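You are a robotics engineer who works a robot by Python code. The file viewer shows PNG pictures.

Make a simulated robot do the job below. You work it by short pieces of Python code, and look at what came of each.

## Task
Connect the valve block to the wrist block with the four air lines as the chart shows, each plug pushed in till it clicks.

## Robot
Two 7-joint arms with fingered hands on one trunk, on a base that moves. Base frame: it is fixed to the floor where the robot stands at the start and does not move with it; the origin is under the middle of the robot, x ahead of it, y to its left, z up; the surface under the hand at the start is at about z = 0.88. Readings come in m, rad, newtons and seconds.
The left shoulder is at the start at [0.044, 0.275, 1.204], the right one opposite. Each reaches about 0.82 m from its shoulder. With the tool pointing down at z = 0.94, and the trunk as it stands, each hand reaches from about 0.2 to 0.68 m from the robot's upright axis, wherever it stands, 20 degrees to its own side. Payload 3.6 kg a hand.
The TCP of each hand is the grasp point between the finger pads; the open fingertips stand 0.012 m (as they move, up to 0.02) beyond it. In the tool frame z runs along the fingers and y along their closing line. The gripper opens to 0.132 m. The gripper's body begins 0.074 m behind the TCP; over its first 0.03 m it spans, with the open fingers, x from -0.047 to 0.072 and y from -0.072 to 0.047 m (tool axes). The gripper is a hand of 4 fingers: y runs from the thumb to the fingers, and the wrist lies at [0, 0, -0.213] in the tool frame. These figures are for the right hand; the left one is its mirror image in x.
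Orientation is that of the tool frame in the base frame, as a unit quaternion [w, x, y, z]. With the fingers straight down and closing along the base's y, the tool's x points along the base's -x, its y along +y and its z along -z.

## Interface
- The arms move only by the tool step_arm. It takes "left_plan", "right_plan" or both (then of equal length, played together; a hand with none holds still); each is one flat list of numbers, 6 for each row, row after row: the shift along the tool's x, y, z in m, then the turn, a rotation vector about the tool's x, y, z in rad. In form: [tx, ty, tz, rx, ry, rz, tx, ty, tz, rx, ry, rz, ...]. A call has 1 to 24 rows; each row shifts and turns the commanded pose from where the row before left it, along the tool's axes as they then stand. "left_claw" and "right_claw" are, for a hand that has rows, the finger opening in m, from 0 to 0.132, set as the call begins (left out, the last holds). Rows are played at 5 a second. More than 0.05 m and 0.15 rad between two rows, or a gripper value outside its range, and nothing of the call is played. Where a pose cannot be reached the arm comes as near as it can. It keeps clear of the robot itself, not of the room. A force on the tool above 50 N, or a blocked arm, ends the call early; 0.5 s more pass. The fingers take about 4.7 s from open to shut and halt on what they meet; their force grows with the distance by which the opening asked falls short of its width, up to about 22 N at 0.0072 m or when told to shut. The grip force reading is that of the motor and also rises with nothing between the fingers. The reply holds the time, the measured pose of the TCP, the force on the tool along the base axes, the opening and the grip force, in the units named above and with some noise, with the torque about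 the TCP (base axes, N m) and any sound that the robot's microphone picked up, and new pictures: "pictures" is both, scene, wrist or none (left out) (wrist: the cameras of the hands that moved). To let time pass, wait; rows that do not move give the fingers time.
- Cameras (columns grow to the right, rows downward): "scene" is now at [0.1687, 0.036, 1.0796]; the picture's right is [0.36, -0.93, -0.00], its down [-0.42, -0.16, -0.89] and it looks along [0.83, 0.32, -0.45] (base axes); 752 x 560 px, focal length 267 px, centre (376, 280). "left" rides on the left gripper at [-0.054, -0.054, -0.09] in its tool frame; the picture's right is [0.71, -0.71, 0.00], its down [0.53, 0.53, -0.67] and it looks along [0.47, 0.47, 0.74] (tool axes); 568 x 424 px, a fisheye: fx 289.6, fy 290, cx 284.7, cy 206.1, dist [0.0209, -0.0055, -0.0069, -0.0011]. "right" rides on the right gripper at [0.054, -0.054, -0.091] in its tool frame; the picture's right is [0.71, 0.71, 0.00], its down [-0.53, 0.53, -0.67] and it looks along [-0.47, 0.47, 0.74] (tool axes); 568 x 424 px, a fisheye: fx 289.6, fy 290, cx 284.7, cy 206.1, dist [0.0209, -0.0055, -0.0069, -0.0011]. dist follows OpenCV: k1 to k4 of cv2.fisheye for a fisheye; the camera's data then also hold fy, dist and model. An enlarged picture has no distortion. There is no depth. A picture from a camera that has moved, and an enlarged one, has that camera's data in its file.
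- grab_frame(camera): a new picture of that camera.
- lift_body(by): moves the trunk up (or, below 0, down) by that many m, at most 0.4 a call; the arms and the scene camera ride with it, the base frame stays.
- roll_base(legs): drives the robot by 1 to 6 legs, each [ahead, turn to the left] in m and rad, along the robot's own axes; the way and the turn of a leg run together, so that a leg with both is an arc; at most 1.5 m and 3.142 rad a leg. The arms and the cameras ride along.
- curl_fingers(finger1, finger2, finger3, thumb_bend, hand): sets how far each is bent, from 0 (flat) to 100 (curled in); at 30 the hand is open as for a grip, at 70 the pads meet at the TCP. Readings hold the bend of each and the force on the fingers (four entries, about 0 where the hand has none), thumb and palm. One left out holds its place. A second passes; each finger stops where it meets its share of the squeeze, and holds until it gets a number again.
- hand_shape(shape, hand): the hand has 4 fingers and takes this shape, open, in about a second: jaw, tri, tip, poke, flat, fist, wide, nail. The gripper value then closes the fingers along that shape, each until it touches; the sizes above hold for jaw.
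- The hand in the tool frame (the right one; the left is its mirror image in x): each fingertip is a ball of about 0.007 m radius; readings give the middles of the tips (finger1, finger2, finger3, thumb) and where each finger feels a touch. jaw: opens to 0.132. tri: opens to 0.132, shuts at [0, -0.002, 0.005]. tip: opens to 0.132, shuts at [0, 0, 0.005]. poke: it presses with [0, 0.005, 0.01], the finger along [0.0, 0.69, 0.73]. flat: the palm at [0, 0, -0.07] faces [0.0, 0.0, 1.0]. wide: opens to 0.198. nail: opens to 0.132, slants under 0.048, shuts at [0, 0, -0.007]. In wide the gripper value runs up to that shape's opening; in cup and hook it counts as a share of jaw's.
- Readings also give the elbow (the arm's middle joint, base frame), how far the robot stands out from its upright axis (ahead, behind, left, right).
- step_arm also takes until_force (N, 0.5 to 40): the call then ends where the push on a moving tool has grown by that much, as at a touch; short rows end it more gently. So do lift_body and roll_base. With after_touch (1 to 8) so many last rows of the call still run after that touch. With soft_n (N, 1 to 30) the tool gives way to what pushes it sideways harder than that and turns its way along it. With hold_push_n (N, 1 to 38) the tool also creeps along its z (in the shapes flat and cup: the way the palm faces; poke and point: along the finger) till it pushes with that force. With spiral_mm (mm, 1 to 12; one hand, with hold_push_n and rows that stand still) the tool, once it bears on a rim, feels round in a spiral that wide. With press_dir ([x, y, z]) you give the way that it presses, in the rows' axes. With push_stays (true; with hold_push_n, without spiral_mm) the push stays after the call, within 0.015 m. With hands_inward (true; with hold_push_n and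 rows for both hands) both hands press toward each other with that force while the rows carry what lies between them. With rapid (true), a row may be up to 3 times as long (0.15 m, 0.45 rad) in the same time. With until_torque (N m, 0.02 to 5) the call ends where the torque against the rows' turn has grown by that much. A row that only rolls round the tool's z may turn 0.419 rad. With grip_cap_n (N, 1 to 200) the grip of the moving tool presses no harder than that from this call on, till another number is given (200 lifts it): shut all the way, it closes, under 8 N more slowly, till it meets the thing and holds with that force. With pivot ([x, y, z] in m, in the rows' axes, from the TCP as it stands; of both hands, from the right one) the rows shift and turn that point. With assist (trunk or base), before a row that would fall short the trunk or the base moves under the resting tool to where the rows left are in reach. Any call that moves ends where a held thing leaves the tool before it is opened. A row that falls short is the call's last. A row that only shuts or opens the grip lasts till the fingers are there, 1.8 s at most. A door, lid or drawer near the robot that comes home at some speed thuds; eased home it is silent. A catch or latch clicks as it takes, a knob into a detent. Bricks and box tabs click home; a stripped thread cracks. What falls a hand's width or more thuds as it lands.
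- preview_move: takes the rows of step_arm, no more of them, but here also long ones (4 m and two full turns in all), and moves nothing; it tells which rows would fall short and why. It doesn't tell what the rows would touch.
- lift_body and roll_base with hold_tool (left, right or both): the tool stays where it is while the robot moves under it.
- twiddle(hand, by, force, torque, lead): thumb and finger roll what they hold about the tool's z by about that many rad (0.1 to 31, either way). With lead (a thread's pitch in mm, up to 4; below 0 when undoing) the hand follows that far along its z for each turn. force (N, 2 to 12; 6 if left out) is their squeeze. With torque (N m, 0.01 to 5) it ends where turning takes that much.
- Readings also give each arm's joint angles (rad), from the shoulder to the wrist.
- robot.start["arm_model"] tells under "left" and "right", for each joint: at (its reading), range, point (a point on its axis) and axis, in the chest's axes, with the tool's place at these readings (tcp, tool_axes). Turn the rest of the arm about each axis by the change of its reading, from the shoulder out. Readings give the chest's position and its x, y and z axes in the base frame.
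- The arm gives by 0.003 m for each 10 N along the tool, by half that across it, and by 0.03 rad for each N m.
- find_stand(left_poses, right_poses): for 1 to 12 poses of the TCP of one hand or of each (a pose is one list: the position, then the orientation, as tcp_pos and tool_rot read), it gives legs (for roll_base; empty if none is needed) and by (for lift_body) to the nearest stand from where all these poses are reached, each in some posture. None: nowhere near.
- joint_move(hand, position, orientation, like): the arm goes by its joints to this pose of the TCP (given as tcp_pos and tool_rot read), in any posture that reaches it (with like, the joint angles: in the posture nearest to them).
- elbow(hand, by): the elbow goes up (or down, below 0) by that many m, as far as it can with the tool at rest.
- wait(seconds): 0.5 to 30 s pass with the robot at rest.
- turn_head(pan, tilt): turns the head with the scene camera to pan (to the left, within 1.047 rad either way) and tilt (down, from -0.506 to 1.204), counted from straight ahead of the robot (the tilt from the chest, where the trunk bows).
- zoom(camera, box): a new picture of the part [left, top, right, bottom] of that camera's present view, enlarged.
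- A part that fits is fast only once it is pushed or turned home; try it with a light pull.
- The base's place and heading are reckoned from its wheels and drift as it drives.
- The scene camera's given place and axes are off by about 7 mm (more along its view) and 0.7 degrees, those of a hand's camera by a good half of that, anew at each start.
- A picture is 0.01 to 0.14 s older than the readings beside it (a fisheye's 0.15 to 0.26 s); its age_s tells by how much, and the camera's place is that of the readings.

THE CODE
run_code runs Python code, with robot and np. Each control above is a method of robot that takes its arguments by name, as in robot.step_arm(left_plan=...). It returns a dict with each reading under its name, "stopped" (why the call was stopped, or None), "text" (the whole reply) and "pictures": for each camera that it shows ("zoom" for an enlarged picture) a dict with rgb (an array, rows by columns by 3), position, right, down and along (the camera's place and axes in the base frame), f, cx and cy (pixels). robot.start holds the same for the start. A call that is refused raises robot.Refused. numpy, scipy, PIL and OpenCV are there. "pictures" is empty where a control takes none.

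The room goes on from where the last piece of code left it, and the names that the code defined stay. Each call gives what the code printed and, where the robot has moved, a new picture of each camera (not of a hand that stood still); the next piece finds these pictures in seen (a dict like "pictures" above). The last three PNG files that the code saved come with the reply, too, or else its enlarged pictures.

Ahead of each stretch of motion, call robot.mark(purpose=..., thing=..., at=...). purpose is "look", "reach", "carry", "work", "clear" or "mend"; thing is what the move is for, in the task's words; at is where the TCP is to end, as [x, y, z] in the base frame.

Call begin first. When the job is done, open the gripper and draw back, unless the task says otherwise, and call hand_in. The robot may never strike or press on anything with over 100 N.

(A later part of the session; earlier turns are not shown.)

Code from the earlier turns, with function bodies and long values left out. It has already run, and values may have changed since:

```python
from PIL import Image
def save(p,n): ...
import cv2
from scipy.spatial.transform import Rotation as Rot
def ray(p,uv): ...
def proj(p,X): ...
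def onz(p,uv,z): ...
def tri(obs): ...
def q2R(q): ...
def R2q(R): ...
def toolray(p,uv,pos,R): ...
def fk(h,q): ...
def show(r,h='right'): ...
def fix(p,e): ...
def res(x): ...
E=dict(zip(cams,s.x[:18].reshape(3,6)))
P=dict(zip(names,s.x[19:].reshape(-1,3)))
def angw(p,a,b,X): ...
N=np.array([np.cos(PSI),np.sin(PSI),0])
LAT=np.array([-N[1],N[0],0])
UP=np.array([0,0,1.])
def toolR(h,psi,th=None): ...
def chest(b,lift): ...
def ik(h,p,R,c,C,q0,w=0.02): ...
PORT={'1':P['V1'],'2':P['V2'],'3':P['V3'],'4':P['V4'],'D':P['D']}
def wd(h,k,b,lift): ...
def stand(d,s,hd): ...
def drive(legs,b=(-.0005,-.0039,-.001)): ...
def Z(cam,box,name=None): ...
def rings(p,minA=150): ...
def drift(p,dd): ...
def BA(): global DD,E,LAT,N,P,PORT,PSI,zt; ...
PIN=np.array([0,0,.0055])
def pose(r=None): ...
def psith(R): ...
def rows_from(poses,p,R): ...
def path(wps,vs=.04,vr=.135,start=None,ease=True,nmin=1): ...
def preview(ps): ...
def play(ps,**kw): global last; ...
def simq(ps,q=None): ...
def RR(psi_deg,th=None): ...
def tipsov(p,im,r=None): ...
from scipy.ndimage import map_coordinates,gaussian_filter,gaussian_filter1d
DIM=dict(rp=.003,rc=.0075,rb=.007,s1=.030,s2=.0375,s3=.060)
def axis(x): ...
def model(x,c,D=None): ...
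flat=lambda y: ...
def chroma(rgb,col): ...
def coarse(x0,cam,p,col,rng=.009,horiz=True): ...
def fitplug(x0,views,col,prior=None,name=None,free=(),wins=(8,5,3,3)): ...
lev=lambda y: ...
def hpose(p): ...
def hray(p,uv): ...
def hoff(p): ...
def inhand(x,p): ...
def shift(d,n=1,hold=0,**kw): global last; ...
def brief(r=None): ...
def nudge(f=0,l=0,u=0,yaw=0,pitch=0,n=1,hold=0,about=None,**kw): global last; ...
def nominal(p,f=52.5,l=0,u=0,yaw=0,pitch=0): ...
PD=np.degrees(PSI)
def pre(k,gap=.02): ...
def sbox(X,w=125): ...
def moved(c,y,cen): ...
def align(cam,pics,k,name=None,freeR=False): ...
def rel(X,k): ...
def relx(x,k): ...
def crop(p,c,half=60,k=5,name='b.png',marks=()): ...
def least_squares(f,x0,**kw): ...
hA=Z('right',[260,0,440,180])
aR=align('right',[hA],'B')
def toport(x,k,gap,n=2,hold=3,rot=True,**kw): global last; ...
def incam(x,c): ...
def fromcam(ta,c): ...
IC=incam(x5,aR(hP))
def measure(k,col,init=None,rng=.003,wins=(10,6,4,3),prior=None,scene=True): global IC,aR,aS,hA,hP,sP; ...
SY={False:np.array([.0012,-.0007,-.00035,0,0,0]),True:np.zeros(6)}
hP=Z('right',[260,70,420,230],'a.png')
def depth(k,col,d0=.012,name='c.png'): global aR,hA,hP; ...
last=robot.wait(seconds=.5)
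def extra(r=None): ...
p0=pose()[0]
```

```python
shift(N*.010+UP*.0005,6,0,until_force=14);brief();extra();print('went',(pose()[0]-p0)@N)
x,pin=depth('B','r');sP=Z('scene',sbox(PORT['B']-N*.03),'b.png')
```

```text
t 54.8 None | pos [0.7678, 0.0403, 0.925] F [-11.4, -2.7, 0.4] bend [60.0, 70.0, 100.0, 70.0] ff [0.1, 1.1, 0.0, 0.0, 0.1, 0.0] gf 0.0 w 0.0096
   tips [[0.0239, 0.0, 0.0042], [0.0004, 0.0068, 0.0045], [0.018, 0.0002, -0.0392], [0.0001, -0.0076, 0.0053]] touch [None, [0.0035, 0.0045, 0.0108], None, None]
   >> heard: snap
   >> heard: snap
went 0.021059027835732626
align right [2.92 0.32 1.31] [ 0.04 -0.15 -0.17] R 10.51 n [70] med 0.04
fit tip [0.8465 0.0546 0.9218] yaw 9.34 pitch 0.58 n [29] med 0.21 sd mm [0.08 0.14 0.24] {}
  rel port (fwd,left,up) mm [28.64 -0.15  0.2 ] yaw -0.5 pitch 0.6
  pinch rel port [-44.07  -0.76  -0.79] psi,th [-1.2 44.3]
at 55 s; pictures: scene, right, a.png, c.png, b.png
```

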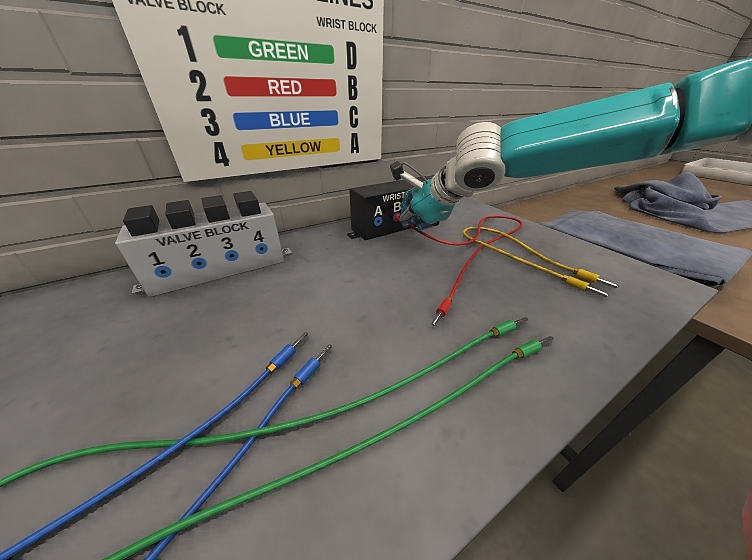

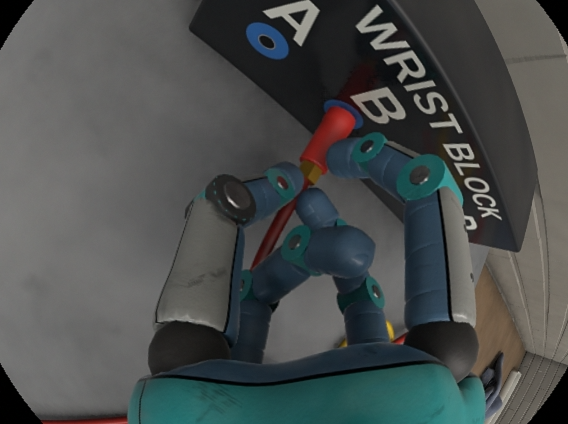

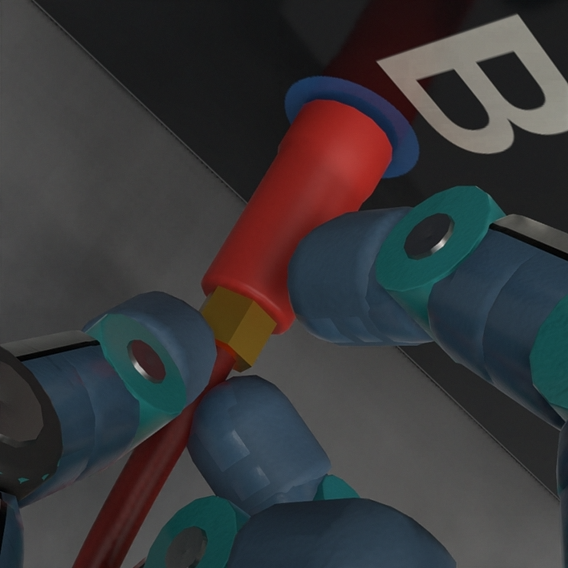

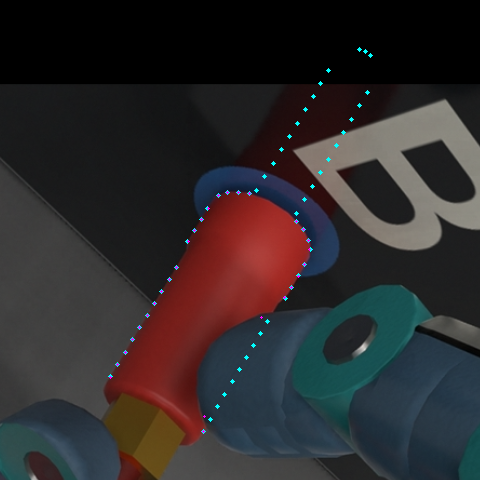

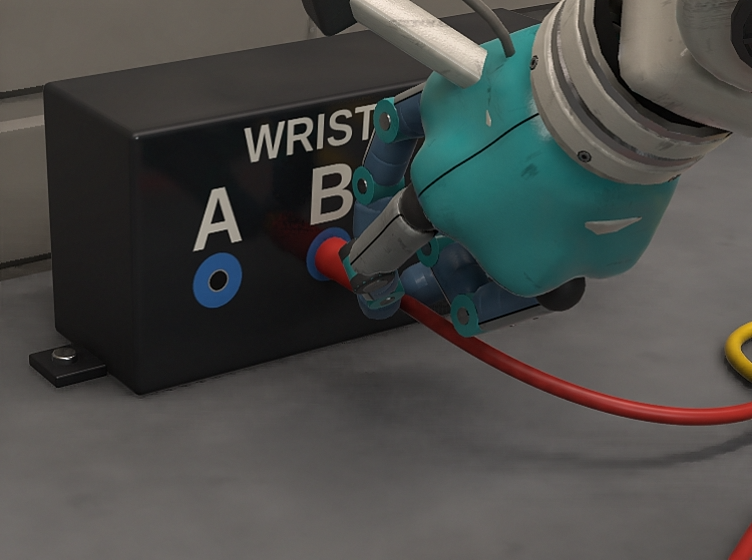

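```python
shift(N*.0035,2,3);brief();print('went',(pose()[0]-p0)@N)
x,pin=depth('B','r')
sr=Z('scene',[380,260,505,353],'b.png')
xr=fitplug(coarse(np.r_[P['p_rn_tip'],np.radians(126),0],'scene',sr,'r'),[('scene',sr)],'r',flat)
```

```text
t 56.3 None | pos [0.7714, 0.0414, 0.9248] F [-14.41, -1.95, 1.05] bend [60.0, 71.0, 100.0, 69.0] ff [0.1, 1.3, 0.0, 0.0, 0.6, 0.1] gf 1.0 w 0.0098
   tips [[0.0239, 0.0, 0.0042], [-0.0002, 0.0077, 0.0026], [0.018, 0.0002, -0.0392], [0.0006, -0.007, 0.005]] touch [None, [0.0024, 0.006, 0.01], None, [0.0034, -0.005, 0.0095]]
went 0.02479405347814687
align right [ 1.77 -0.43  0.28] [-0.07 -0.08 -0.02] R 10.51 n [75] med 0.06
fit tip [0.8479 0.0548 0.9217] yaw 9.38 pitch 0.32 n [28] med 0.19 sd mm [0.08 0.15 0.25] {}
  rel port (fwd,left,up) mm [30.04 -0.19  0.12] yaw -0.5 pitch 0.3
  pinch rel port [-41.49  -0.05  -0.99] psi,th [-1.2 44.2]
fit tip [0.5112 0.1356 0.8901] yaw 126.91 pitch 0.60 n [64] med 0.24 sd mm [0.07 0.07 0.06] {}
at 56 s; pictures: scene, a.png, c.png, b.png
```

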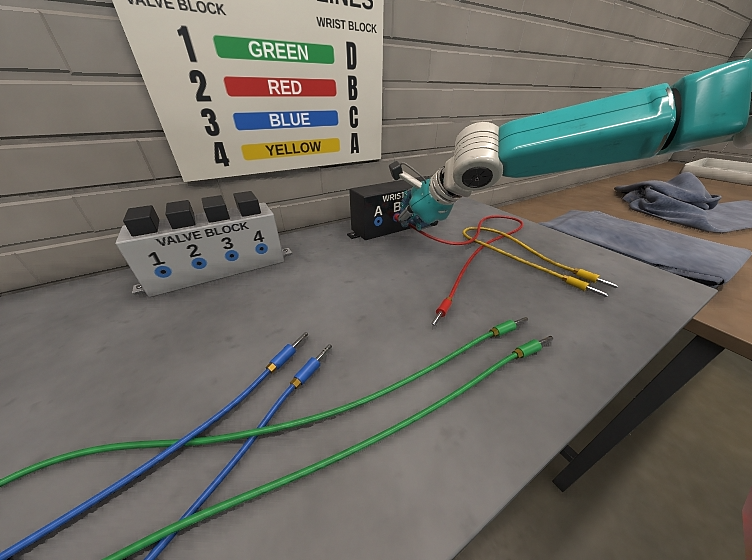

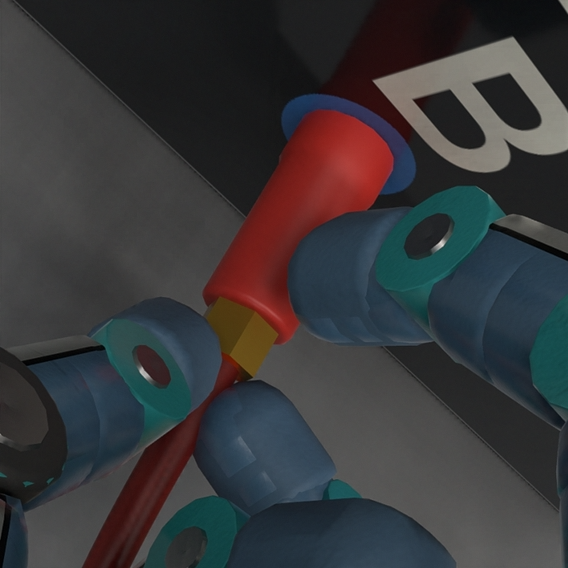

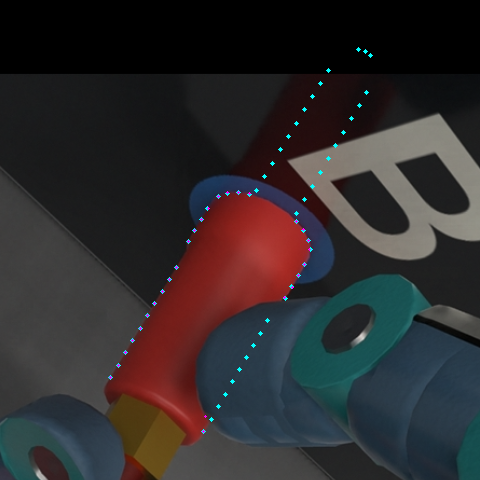

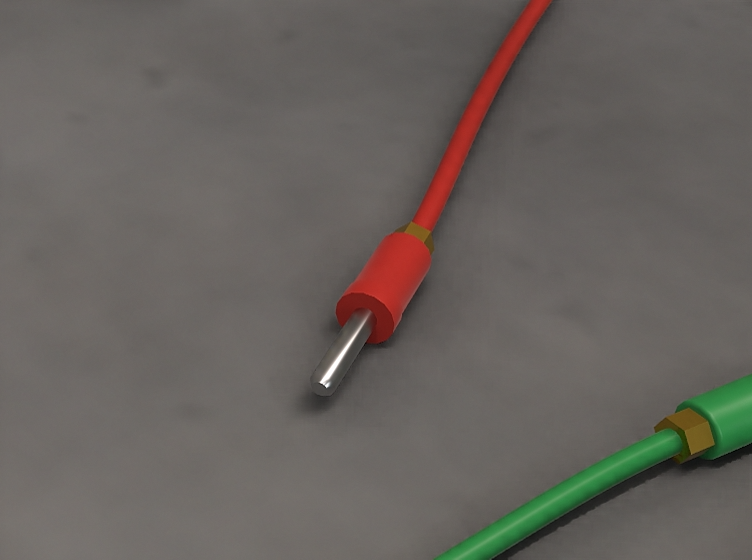

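```python
sl=Z('scene',[425,185,550,278],'a.png')
c=fix(sl,E['scene'])
```

```text
at 56 s; pictures: a.png
```

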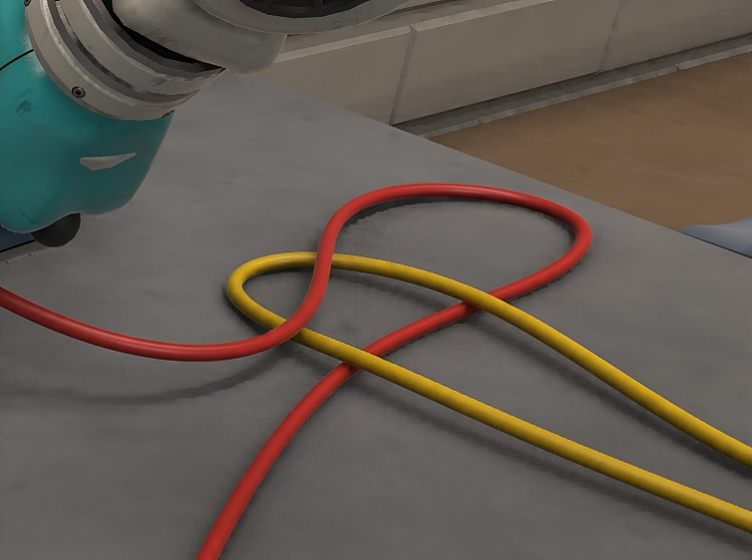

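```python
SOFF=np.array([.0005,-.003,0])   # arm reading minus head-camera position, found at the first plug
def grasp_pt(xs):
    g=xs[:3]-axis(xs)*.050+SOFF;g[2]=.889;return g,np.degrees(xs[3])
gp,psi=grasp_pt(xr)
cmd=(p0+N*.0315-LAT*.001+UP*.001,RR(PD-1.2,45))
b0=PORT['B']-N*.06
ps=path([(b0+UP*.008,RR(PD,44)),(b0-N*.03+UP*.05,RR(PD+15,36)),([.61,.06,.97],RR(80,33)),(gp+UP*.022,RR(psi))],start=cmd,vs=.035,vr=.14)
print(len(ps));simq(ps);print(preview(ps))
def play(ps,start=None,hold=0,**kw):
    global last
    rows=rows_from(ps,*(start or pose()))+[0.]*6*hold;n=len(ps)+hold;k=int(np.ceil(n/24));m=int(np.ceil(n/k))
    for i in range(0,n,m):
        last=robot.step_arm(right_plan=rows[6*i:6*(i+m)],**kw);extra()
        if last['stopped']:print('STOP',last['stopped']);break
    return last
def mark(pu,th,at):robot.mark(purpose=pu,thing=th,at=[float(v) for v in at])
for q in ps[:4]:print(rel(q[0]+q[1]@PIN,'B'))
```

```text
17
0 [ 0.34  1.2  -0.69  1.73  0.5  -0.77  2.61] e 0.000 0.000 m 0.39 [ 0.41 -0.17  1.17]
3 [ 0.4   1.49 -0.77  1.84  1.15 -0.64  2.01] e 0.000 0.000 m 0.68 [ 0.4  -0.2   1.26]
6 [ 0.33  1.58 -0.75  1.88  1.61 -0.6   1.3 ] e 0.000 0.000 m 0.64 [ 0.39 -0.21  1.28]
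9 [ 0.23  1.58 -0.66  1.89  1.93 -0.72  0.67] e 0.000 0.000 m 0.63 [ 0.38 -0.21  1.28]
12 [ 0.22  1.46 -0.62  1.78  2.08 -0.98  0.18] e 0.000 0.000 m 0.73 [ 0.38 -0.21  1.24]
15 [ 0.31  1.24 -0.68  1.56  2.1  -1.29 -0.23] e 0.000 0.000 m 0.72 [ 0.4  -0.18  1.18]
16 [ 0.33  1.2  -0.7   1.51  2.1  -1.34 -0.29] e 0.000 0.000 m 0.66 [ 0.41 -0.17  1.17]
every row is in reach
right fingertips at the last pose, as now bent (base frame): [[0.54, 0.107, 0.928], [0.557, 0.098, 0.912], [0.561, 0.078, 0.953], [0.544, 0.09, 0.91]]
[-53.85   0.15   5.14]
[-74.74  -0.64  28.38]
[-84.92  -0.67  47.3 ]
[-100.21    2.18   49.99]
at 56 s; pictures: scene
```

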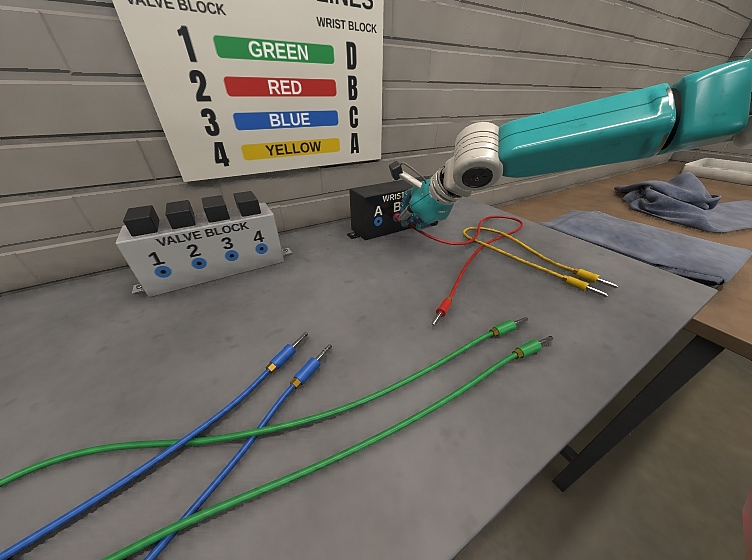

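```python
def release(k,thing):
    global last
    mark('clear',thing,PORT[k]-N*.052)
    shift(-N*.014,1);last=robot.curl_fingers(hand='right',finger2=61,thumb_bend=61);brief()
release('B','red plug in port B')
x,pin=depth('B','r')
mark('reach','second red plug',gp)
ps=path([(b0-N*.02+UP*.045,RR(PD+8,38)),([.61,.06,.97],RR(80,33)),(gp+UP*.022,RR(psi))],vs=.035,vr=.14)
play(ps,hold=2);brief()
def lookplug(col,u=-22,rng=.007,yaw=0,f=51):
    global hG
    hG=Z('right',[215,55,415,255],'a.png')
    x=fitplug(coarse(nominal(hG,f,0,u,yaw),'right',hG,col,rng),[('right',hG)],col,lev,name='c.png',wins=(14,8,5,3));return (x,)+inhand(x,hG)
x,tip,a=lookplug('r');print(pose()[0]+pose()[1]@PIN,hoff(hG))
```

```text
t 58.0 None | pos [0.7642, 0.039, 0.9264] F [0.69, -0.32, 0.05] bend [60.0, 62.0, 100.0, 62.0] ff [0.0, 0.1, 0.1, 0.1, 0.1, 0.0] gf 0.1 w 0.0167
   tips [[0.0239, 0.0, 0.0042], [0.0001, 0.021, 0.0054], [0.018, 0.0002, -0.0392], [-0.0002, -0.0219, 0.0064]] touch None
align right [ 3.77 -0.4  -0.12] [ 0.08 -0.08 -0.24] R 10.51 n [74] med 0.06
fit tip [0.848  0.0547 0.9217] yaw 9.23 pitch 0.16 n [30] med 0.19 sd mm [0.09 0.15 0.27] {}
  rel port (fwd,left,up) mm [30.06 -0.27  0.06] yaw -0.6 pitch 0.2
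  pinch rel port [-48.06  -0.76   0.46] psi,th [-1.2 44.8]
t 62.2 None | pos [0.5434, 0.0922, 0.9144] F [0.16, 0.12, -0.27] bend [60.0, 61.0, 100.0, 62.0] ff [0.0, 0.1, 0.0, 0.0, 0.0, 0.0] gf 0.1 w 0.0167
   tips [[0.0239, 0.0, 0.0042], [0.0002, 0.0218, 0.0052], [0.018, 0.0002, -0.0392], [-0.0002, -0.0219, 0.0064]] touch None
fit tip [0.5116 0.1345 0.8892] yaw 126.71 pitch 0.53 n [50] med 0.10 sd mm [0.06 0.29 0.4 ] {}
in hand (fwd,left,up) mm: tip [ 49.    2.3 -21.2] at pinch [  0.    2.5 -21.9] yaw -0.2 pitch 0.9
[0.5409 0.0955 0.9107] [-0.0019 -0.0014  0.0001]
at 62 s; pictures: scene, right, a.png, c.png
```

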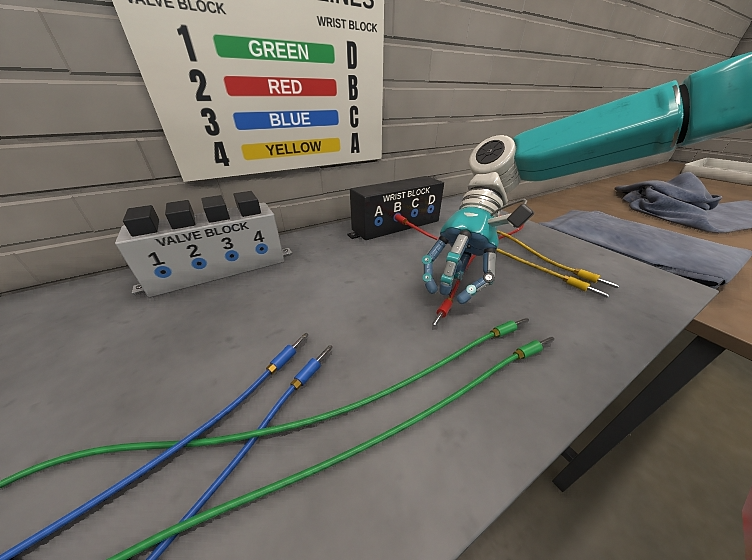

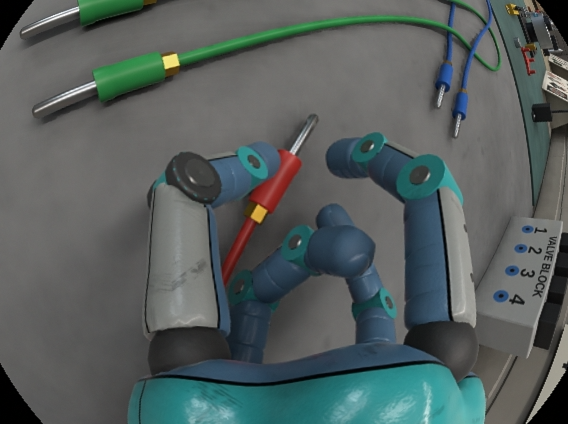

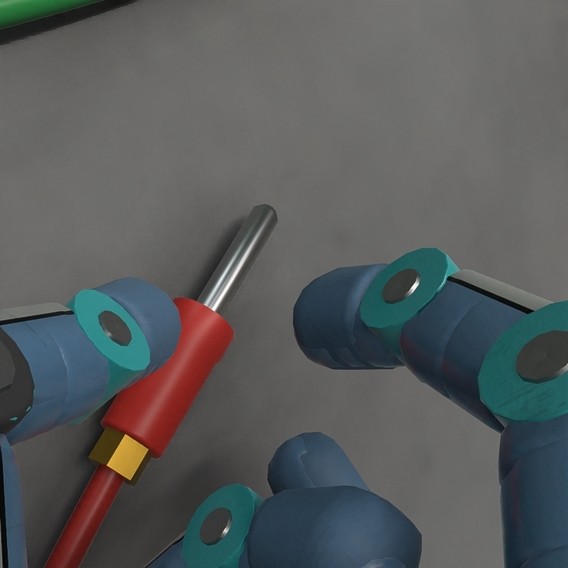

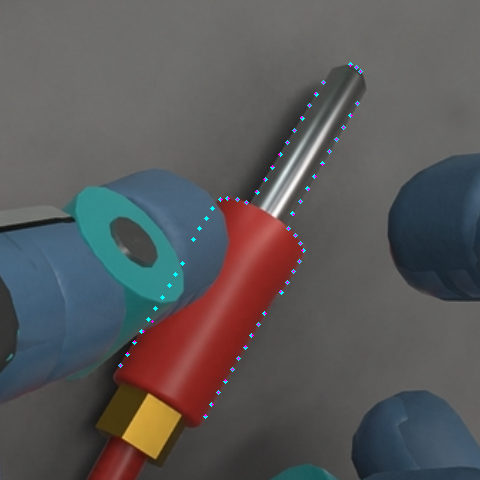

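```python
def grab(tip,a,col):
    global last,IC
    at=tip-a*.0515;yaw=np.degrees(np.arctan2(a[1],a[0]))
    nudge(f=at[0]*1e3,l=at[1]*1e3,u=at[2]*1e3+1.5,yaw=yaw,n=3,hold=1)
    print('down F',last['right_force'],last['right_finger forces'])
    last=robot.curl_fingers(hand='right',finger2=74,thumb_bend=69)
    last=robot.wait(seconds=.7);brief()
    h=Z('right',[260,70,420,230],'a.png')
    x=fitplug(coarse(nominal(h,51.5,-2,-1),'right',h,col,.005),[('right',h)],col,lev,name='c.png',wins=(20,14,8,5,3));inhand(x,h);IC=incam(x,fix(h,E['right']))
grab(tip,a,'r')
ps=path([(gp+UP*.04+[0,.01,0],RR(psi-5,44)),([.60,.24,.955],RR(80,35)),([.64,.38,.95],RR(35,36)),(pre('2',.012),RR(PD,45))],vs=.035,vr=.125)
print(len(ps),preview(ps));simq(ps);
```

```text
down F [0.0, 0.5, -0.1] [0.0, 0.0, 0.0, 0.1, 0.0, 0.0]
t 65.1 None | pos [0.5432, 0.0879, 0.8929] F [-0.03, 0.37, 0.27] bend [60.0, 65.0, 100.0, 68.0] ff [0.0, 8.4, 0.0, 0.0, 8.4, 0.0] gf 8.9 w 0.01
   tips [[0.0239, 0.0, 0.0042], [-0.0002, 0.0149, 0.0054], [0.018, 0.0002, -0.0392], [-0.0005, -0.0063, 0.004]] touch [None, [-0.0006, 0.0109, 0.0059], None, [-0.0004, -0.0021, 0.0047]]
fit tip [0.5111 0.1317 0.8891] yaw 130.54 pitch 0.49 n [42] med 0.29 sd mm [0.06 0.27 0.31] {}
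in hand (fwd,left,up) mm: tip [50.4  1.3  0.4] at pinch [ 0.  -2.4 -0.4] yaw 4.2 pitch 0.9
19 every row is in reach
right fingertips at the last pose, as now bent (base frame): [[0.704, 0.435, 0.94], [0.691, 0.418, 0.922], [0.669, 0.429, 0.967], [0.686, 0.439, 0.924]]
0 [ 0.34  1.25 -0.77  1.56  2.12 -1.25 -0.27] e 0.000 0.000 m 0.74 [ 0.41 -0.17  1.18]
3 [ 0.39  1.35 -0.78  1.87  1.95 -0.94  0.29] e 0.000 0.000 m 0.65 [ 0.41 -0.18  1.21]
6 [ 0.54  1.24 -0.86  1.97  1.52 -0.81  1.04] e 0.000 0.000 m 0.54 [ 0.44 -0.15  1.2 ]
9 [ 0.6   1.   -0.85  2.    0.98 -0.98  1.76] e 0.000 0.000 m 0.51 [ 0.47 -0.1   1.15]
12 [ 0.66  0.71 -0.86  1.93  0.61 -1.24  2.23] e 0.000 0.000 m 0.58 [ 0.48 -0.02  1.1 ]
15 [ 0.72  0.44 -0.9   1.72  0.28 -1.39  2.57] e 0.000 0.000 m 0.43 [0.48 0.06 1.08]
18 [ 0.7   0.17 -0.81  1.41 -0.09 -1.38  2.72] e 0.000 0.000 m 0.28 [0.44 0.13 1.06]
at 65 s; pictures: scene, right, a.png, c.png
```

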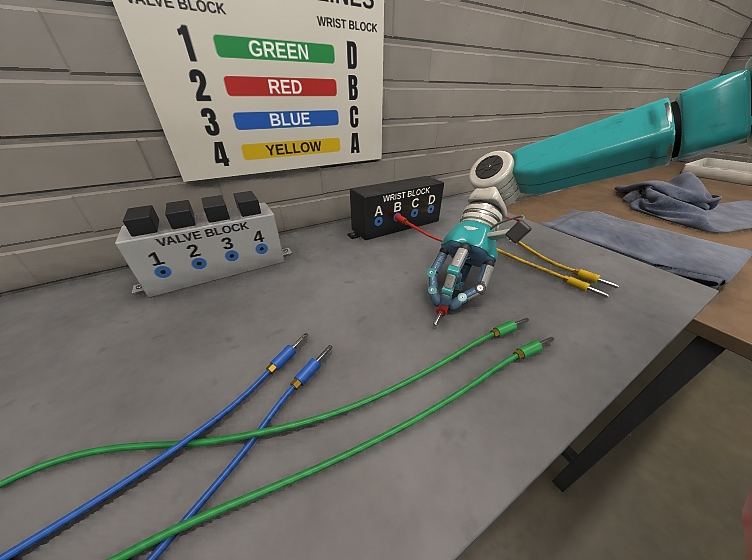

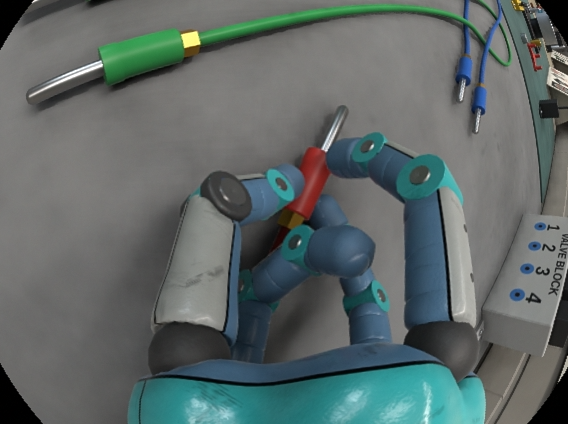

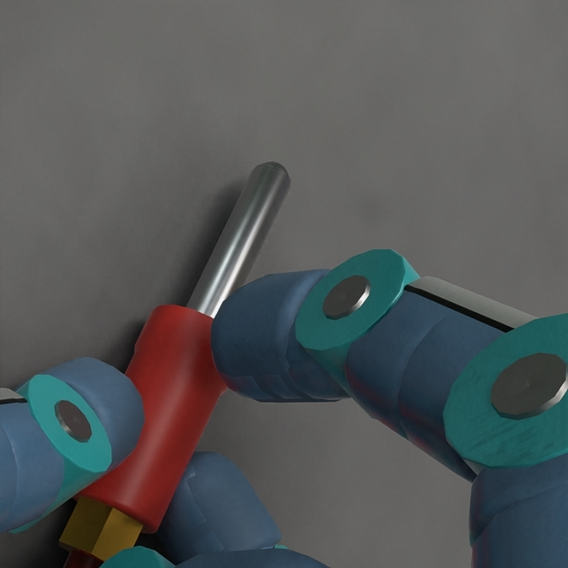

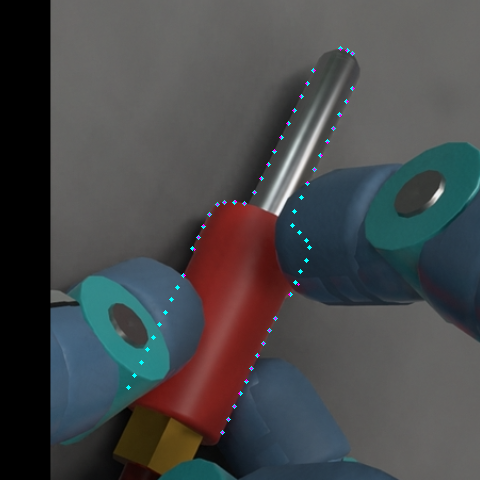

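```python
mark('carry','second red plug',pre('2',.012))
ps=path([(gp+UP*.04+[0,.01,0],RR(psi-5,44)),([.62,.24,.95],RR(80,36)),([.655,.38,.945],RR(35,38)),(pre('2',.012)+LAT*.002,RR(PD-2,45.5))],vs=.033,vr=.125)
play(ps,hold=3);brief();print(last['right_joint angles'])
x=measure('2','r',wins=(20,14,8,5,3))
```

```text
t 69.5 None | pos [0.6837, 0.4339, 0.9256] F [0.4, -0.37, -0.06] bend [60.0, 63.0, 100.0, 69.0] ff [0.0, 9.0, 0.0, 0.0, 8.8, 0.1] gf 8.5 w 0.0092
   tips [[0.0239, 0.0, 0.0042], [0.0003, 0.0162, 0.0073], [0.018, 0.0002, -0.0392], [0.0001, -0.0051, 0.003]] touch [None, [-0.0014, 0.0119, 0.0058], None, [0.0, -0.0019, 0.0051]]
[0.724, 0.178, -0.843, 1.403, -0.079, -1.403, 2.782]
align right [ 1.39 -0.87  1.19] [ 0.08 -0.01 -0.31] R 10.50 n [115] med 0.02
fit tip [0.7394 0.4406 0.9212] yaw 11.78 pitch -1.52 n [24] med 0.00 sd mm [10. 10. 10.] {}
  rel port (fwd,left,up) mm [-10.92  -2.04  -0.49] yaw 1.9 pitch -1.5
at 70 s; pictures: scene, right, a.png, c.png, b.png
```

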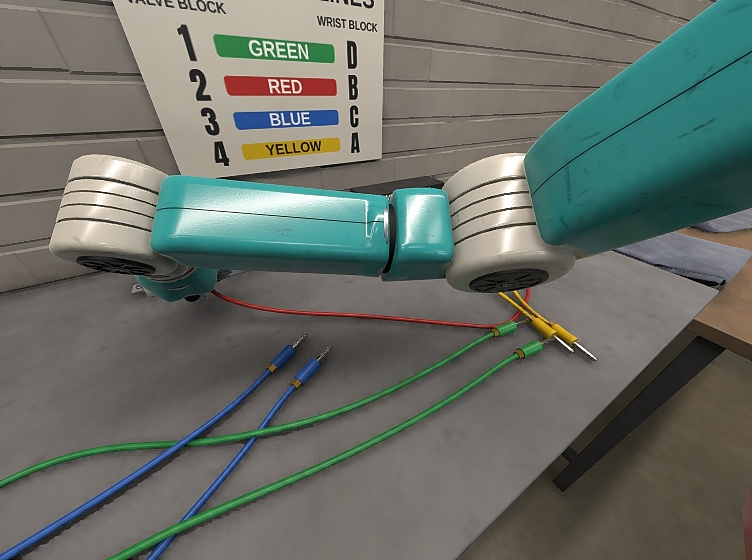

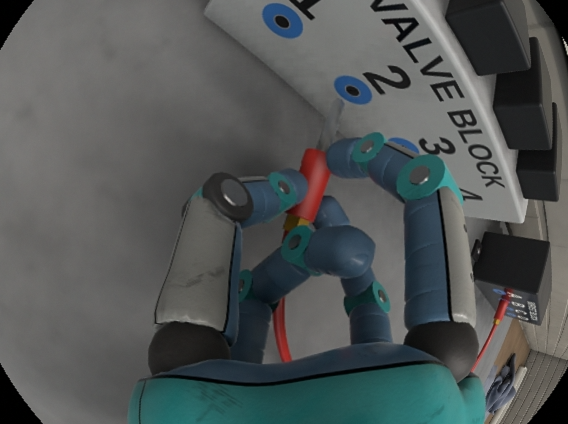

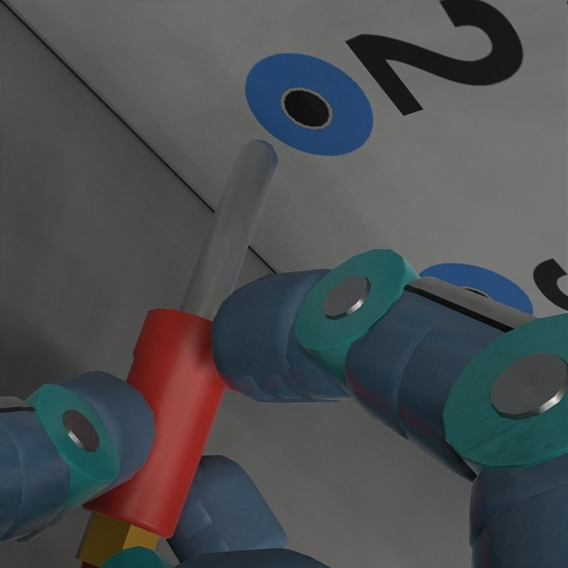

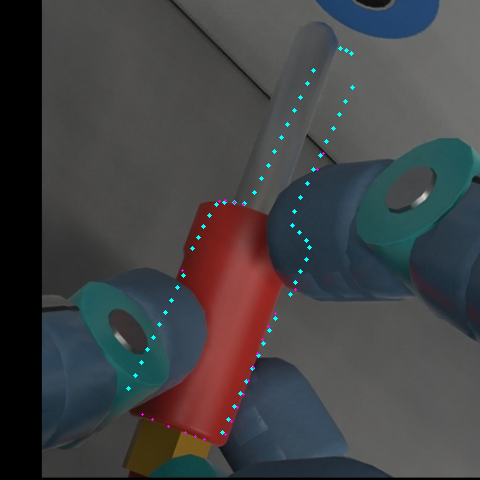

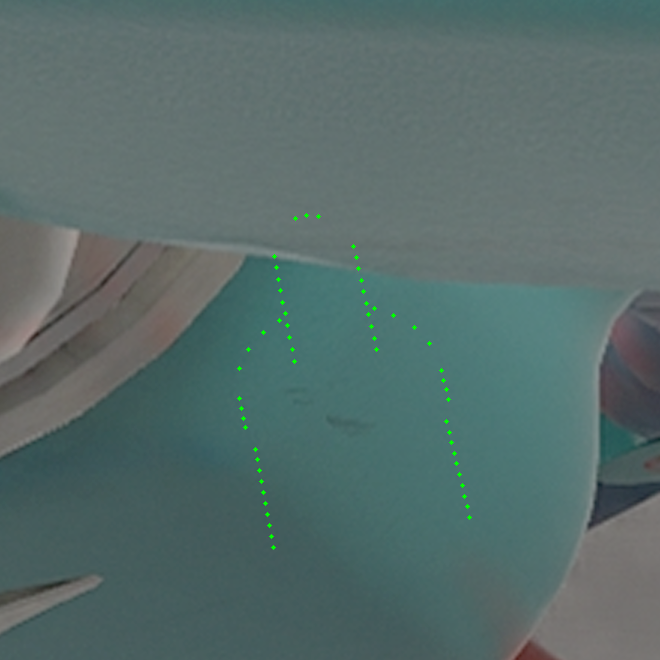

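```python
def model(x,c,D=None):
    D=D or DIM;a=axis(x);T_=x[:3];w=c['position']-T_;w=w-a*(w@a);dist=np.linalg.norm(w);w/=dist;v=np.cross(a,w);pts=[];tg=[];ins=[];kd=[]
    for s0,s1,r,k,n in[(.003,D['s1']-.004,D['rp'],'pin',11),(D['s1']+.001,D['s2']-.001,D['rc'],'col',4),(D['s2']+.003,D['s3']-.0015,D['rb'],'col',11)]:
        for s_ in np.linspace(s0,s1,n):
            for sg_ in(-1,1):
                A=T_-a*s_;pts.append(A+r*(r/dist*w+sg_*np.sqrt(1-(r/dist)**2)*v));tg.append(a);ins.append(A);kd.append(k)
    for s_,r,sg_,k,angs in[(D['s1'],D['rc'],1,'col',[-60,-45,-30,-15,0,15,30,45,60]),(D['s3'],D['rb']-.0005,-1,'rear',[-35,-18,0,18,35]),(0,.0018,1,'tip',[-30,-15,0,15,30])]:
        A=T_-a*s_;face=np.sign((c['position']-A)@a*sg_)
        if k=='rear' and face>0:face=-1;r=.0053
        for an in np.radians(angs):
            e=-face*w*np.cos(an)+v*np.sin(an);pts.append(A+r*e);tg.append(np.cross(a,e));ins.append(A+r*e*.8-sg_*a*.004);kd.append(k)
    return np.array(pts),np.array(tg),np.array(ins),np.array(kd)
def Zavg(cam,box,n=3,name=None):
    ps=[Z(cam,box) for _ in range(n)];p=dict(ps[-1]);p['fl']=np.mean([q['rgb'].astype(np.float32) for q in ps],0);p['rgb']=p['fl'].round().astype(np.uint8)
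    if name:save(p,name)
    return p
def fitplug(x0,views,col,prior=None,name=None,free=(),wins=(8,5,3,3),quiet=False):
    x=np.array(x0,float);D=dict(DIM);V=[]
    for cam,p in views:
        f=p.get('fl',p['rgb']);ch,S=chroma(f,col);V.append((fix(p,E[cam]) if cam else p,ch,S,gaussian_filter(f.astype(np.float32),(.5,.5,0))))
    for it,W in enumerate(wins):
        obs=[]
        for c,ch,S,f in V:
            pts,tg,ins,kd=model(x,c,D);uv=proj(c,pts);t=proj(c,pts+tg*1e-4)-uv;t/=np.linalg.norm(t,axis=1)[:,None];n=np.stack([t[:,1],-t[:,0]],1)
            n*=np.sign(((uv-proj(c,ins))*n).sum(1))[:,None];ts=np.arange(-W-5,W+5.01,.25);idx=[];q=[];wt=[]
            for i in range(len(pts)):
                L=uv[i]+ts[:,None]*n[i]
                if L.min()<3 or L[:,0].max()>ch.shape[1]-4 or L[:,1].max()>ch.shape[0]-4:continue
                if kd[i] in('col','rear'):
                    pr=np.maximum(0,map_coordinates(ch,L.T[::-1],order=1));g=-gaussian_filter1d(pr,3,order=1);j=20+np.argmax(g[20:-20]);ss=map_coordinates(S,L.T[::-1],order=1)
                    if pr[j-16]/ss[j-16]<.22 or pr[j+16]>.45*pr[j-16] or j in(20,len(ts)-21):continue
                    if col=='y' and kd[i]=='rear':continue
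                    w_=1. if kd[i]=='col' else .6
                else:
                    if W>6:continue
                    offs=(-4,-2,0,2,4) if kd[i]=='pin' else(-1,0,1)
                    pr=np.array([np.mean([map_coordinates(f[...,k],(L+o*t[i]).T[::-1],order=1) for o in offs],0) for k in range(3)]);g=gaussian_filter1d(pr,3,order=1,axis=1)
                    g=np.sqrt(g.mean(0)**2+(g[2]-g[0])**2);j=20+np.argmax(g[20:-20])
                    if g[j]<.2 or j in(20,len(ts)-21):continue
                    w_=.7
                idx.append(i);q.append(L[j]);wt.append(w_)
            obs.append((c,np.array(idx,int),np.array(q).reshape(-1,2),n[idx],np.array(wt)))
        def res(y):
            D2=dict(D);D2.update(zip(free,y[5:]));o=[]
            for c,idx,q,n,wt in obs:
                if len(idx):o+=list(((proj(c,model(y[:5],c,D2)[0][idx])-q)*n).sum(1)*wt)
            o=np.array(o);fs=max(.7,W/4);o=list(np.sign(o)*fs*np.sqrt(np.log1p((o/fs)**2)))
            o+=list((y[:5]-x0)/np.array([.02,.02,.02,.3,.3]))+[(v-DIM[k])/.001 for k,v in zip(free,y[5:])]
            if prior:o+=list(prior(y[:5]))
            return np.array(o)
        s=least_squares(res,np.r_[x,[D[k] for k in free]],x_scale=[.001]*3+[.02]*2+[.001]*len(free))
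        x=s.x[:5];D.update(zip(free,s.x[5:]))
    cov=np.linalg.pinv(s.jac.T@s.jac)
    if not quiet:print('fit tip',x[:3],'yaw %.2f pitch %.2f'%tuple(np.degrees(x[3:])),'n',[len(o[1]) for o in obs],'med %.2f'%np.median(np.abs(s.fun)),'sd mm',(np.sqrt(np.diag(cov))[:3]*500).round(2),{k:round(float(D[k]),5) for k in free})
    if name:
        ims=[]
        for c,idx,q,n,wt in obs:
            uv=proj(c,model(x,c,D)[0]);lo=uv.min(0)-45;hi=uv.max(0)+45;sz=max(hi-lo);k=560/sz;lo=(lo+hi)/2-sz/2
            im=cv2.warpAffine(c['rgb'],np.array([[k,0,-lo[0]*k],[0,k,-lo[1]*k]]),(560,560));im=np.clip(im*1.5,0,255).astype(np.uint8)
            for u in (uv-lo)*k:cv2.circle(im,(int(round(u[0])),int(round(u[1]))),2,(0,255,255),-1)
            for u in (q-lo)*k:cv2.circle(im,(int(round(u[0])),int(round(u[1]))),1,(255,0,255),-1)
            ims.append(im)
        Image.fromarray(np.hstack(ims)).save(name)
    return x
def clickinit(x0,c,uvt,uvr):
    "tip and sleeve-rear pixels; the grasp point keeps its range"
    r0=np.linalg.norm(x0[:3]-axis(x0)*.051-c['position'])
    f=lambda y:np.r_[(proj(c,[y[:3],y[:3]-axis(y)*.06])-[uvt,uvr]).ravel(),(np.linalg.norm(y[:3]-axis(y)*.051-c['position'])-r0)/.0005,(y[3:]-x0[3:])/.1]
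    return least_squares(f,x0,x_scale=[.001]*3+[.02]*2).x
def coarse2(x0,c,col):
    "search image shift and turn about the grasp point"
    ch,S=chroma(c.get('fl',c['rgb']),col);M=gaussian_filter(np.clip(ch/S/.4,0,1),1.5);best=(-1e9,None);g=x0[:3]-axis(x0)*.048
    sh=np.array([a*c['right']+b*c['down'] for a in np.arange(-.005,.0051,.0005) for b in np.arange(-.005,.0051,.0005)])
    for dy in np.radians(np.arange(-14,14.1,2)):
        x=np.array(x0);x[3]+=dy;x[:3]=g+axis(x)*.048
        pts,tg,ins,kd=model(x,c);k=(kd=='col')|((kd=='rear')&(col!='y'));pts,ins=pts[k],ins[k];dn=pts-ins;dn/=np.linalg.norm(dn,axis=1)[:,None]
        A=map_coordinates(M,proj(c,((pts-dn*.0008)[None]+sh[:,None]).reshape(-1,3)).T[::-1],order=1);B_=map_coordinates(M,proj(c,((pts+dn*.0008)[None]+sh[:,None]).reshape(-1,3)).T[::-1],order=1)
        sc=(A*(1-B_)-.5*B_).reshape(len(sh),-1).sum(1);j=np.argmax(sc)
        if sc[j]>best[0]:x[:3]+=sh[j];best=(sc[j],x)
    return best[1]
def measure(k,col,click=None,search=True,wins=(8,6,4,3),prior=None,scene=False):
    global IC,hA,hP,aR,sP
    hA=Z('right',[250,0,450,200]);hP=Zavg('right',[260,70,420,230],3,'a.png');aR=align('right',[hA],k);c=aR(hP)
    x=fromcam(IC,c)
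    x=clickinit(x,c,*click) if click else (coarse2(x,c,col) if search else x)
    x=fitplug(x,[(None,c)],col,prior,name='c.png',wins=wins);relx(x,k);IC=incam(x,c);inhand(fromcam(IC,fix(hP,E['right'])),hP)
    if scene:
        sP=Z('scene',sbox(PORT[k]-N*.03));c=moved(fix(sP,E['scene']),SY[k in'1234'],PORT[k])
        crop(sP,proj(c,x[:3]-axis(x)*.02)[0],110,3,marks=proj(c,model(x,c)[0]))
    return x
x=measure('2','r')
```

```text
align right [ 1.38 -0.86  1.2 ] [ 0.08 -0.   -0.31] R 10.50 n [115] med 0.02
fit tip [0.7369 0.4483 0.9251] yaw 22.05 pitch 3.82 n [51] med 0.20 sd mm [0.08 0.09 0.15] {}
  rel port (fwd,left,up) mm [-12.03   6.     3.39] yaw 12.2 pitch 3.8
in hand (fwd,left,up) mm: tip [48.9  8.2  4.8] at pinch [ 0.  -4.6 -0.6] yaw 14.6 pitch 6.1
at 70 s; pictures: a.png, c.png
```

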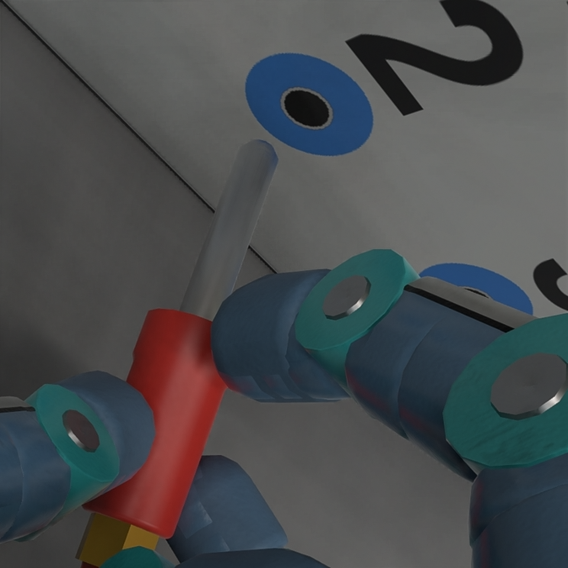

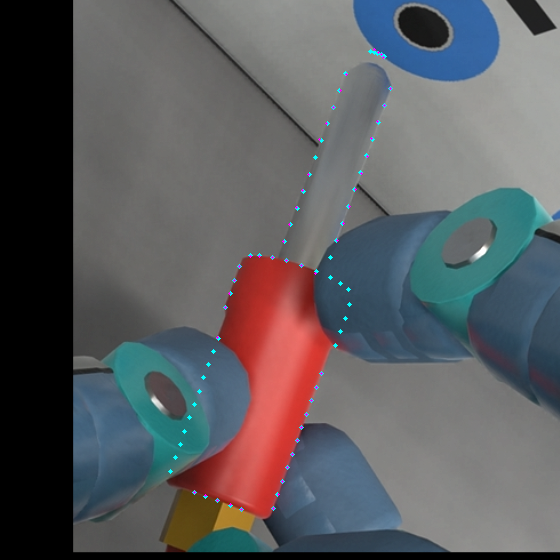

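```python
def refit(x,k,col,uv):
    global IC
    c=aR(hP)
    def pr(y):
        pts=model(y,c)[0];u=proj(c,[pts[-3],y[:3],y[:3]-axis(y)*.03]);n=u[1]-u[2];n/=np.linalg.norm(n);return [(u[0]-uv)@n/.25]
    x=fitplug(x,[(None,c)],col,pr,wins=(6,4),quiet=True)
    x=fitplug(x,[(None,c)],col,None,wins=(2,2),name='c.png');relx(x,k);IC=incam(x,c);inhand(fromcam(IC,fix(hP,E['right'])),hP)
    crop(hP,proj(c,x[:3])[0],50,6,marks=proj(c,model(x,c)[0]));return x
x=refit(x,'2','r',(264,140.5))
```

```text
fit tip [0.7372 0.447  0.9232] yaw 19.88 pitch 0.74 n [52] med 0.20 sd mm [0.1  0.06 0.13] {}
  rel port (fwd,left,up) mm [-12.05   4.66   1.46] yaw 10.0 pitch 0.7
in hand (fwd,left,up) mm: tip [49.   6.8  2.9] at pinch [ 0.  -3.9  0.2] yaw 12.4 pitch 3.1
at 70 s; pictures: c.png, b.png
```

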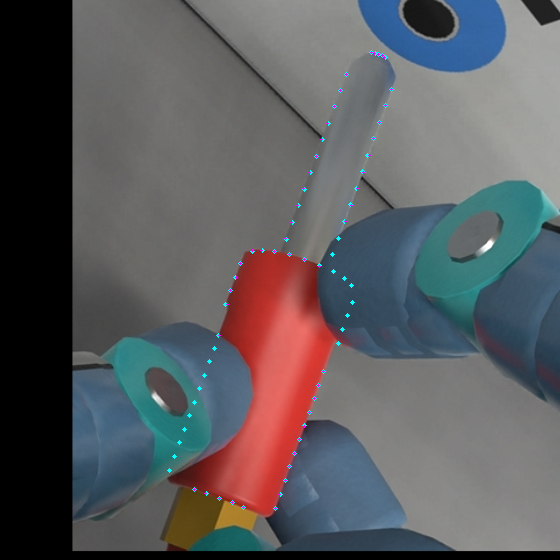

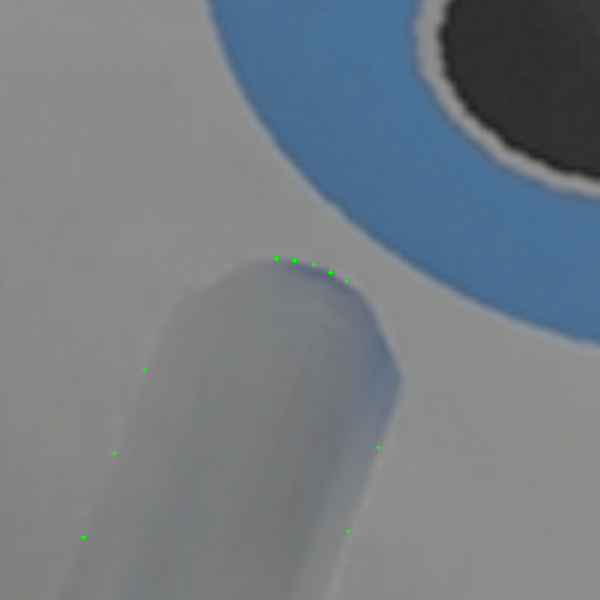

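```python
p,R=pose();Q=Rot.from_rotvec(np.cross(axis(x),N)).as_matrix()
print(preview([(PORT['2']-N*.004+Q@(p-x[:3]),Q@R),(PORT['2']+N*.015+Q@(p-x[:3]),Q@R)]).split('\n')[0])
toport(x,'2',.004,n=4);brief();print(last['right_joint angles'])
x=measure('2','r',search=False,wins=(6,3,2));crop(hP,proj(aR(hP),x[:3])[0],50,6,marks=proj(aR(hP),model(x,aR(hP))[0]));
```

```text
every row is in reach
t 71.0 None | pos [0.6903, 0.4399, 0.9261] F [-0.12, -0.26, 0.14] bend [60.0, 63.0, 100.0, 69.0] ff [0.0, 9.1, 0.0, 0.0, 8.9, 0.0] gf 9.1 w 0.0092
   tips [[0.0239, 0.0, 0.0042], [0.0001, 0.0167, 0.0076], [0.018, 0.0002, -0.0392], [0.0001, -0.0051, 0.003]] touch [None, [-0.0006, 0.013, 0.0059], None, [-0.0005, -0.0015, 0.0048]]
[0.74, 0.023, -0.716, 1.237, -0.225, -1.466, 2.82]
align right [ 0.95  0.19 -0.89] [ 0.04  0.02 -0.23] R 10.50 n [110] med 0.02
fit tip [0.7453 0.4462 0.9225] yaw 11.75 pitch 1.32 n [53] med 0.12 sd mm [0.08 0.08 0.13] {}
  rel port (fwd,left,up) mm [-4.15  2.5   0.76] yaw 1.9 pitch 1.3
in hand (fwd,left,up) mm: tip [48.8  8.   3.6] at pinch [ 0.  -4.4 -0.2] yaw 14.2 pitch 4.3
at 71 s; pictures: scene, right, a.png, c.png, b.png
```

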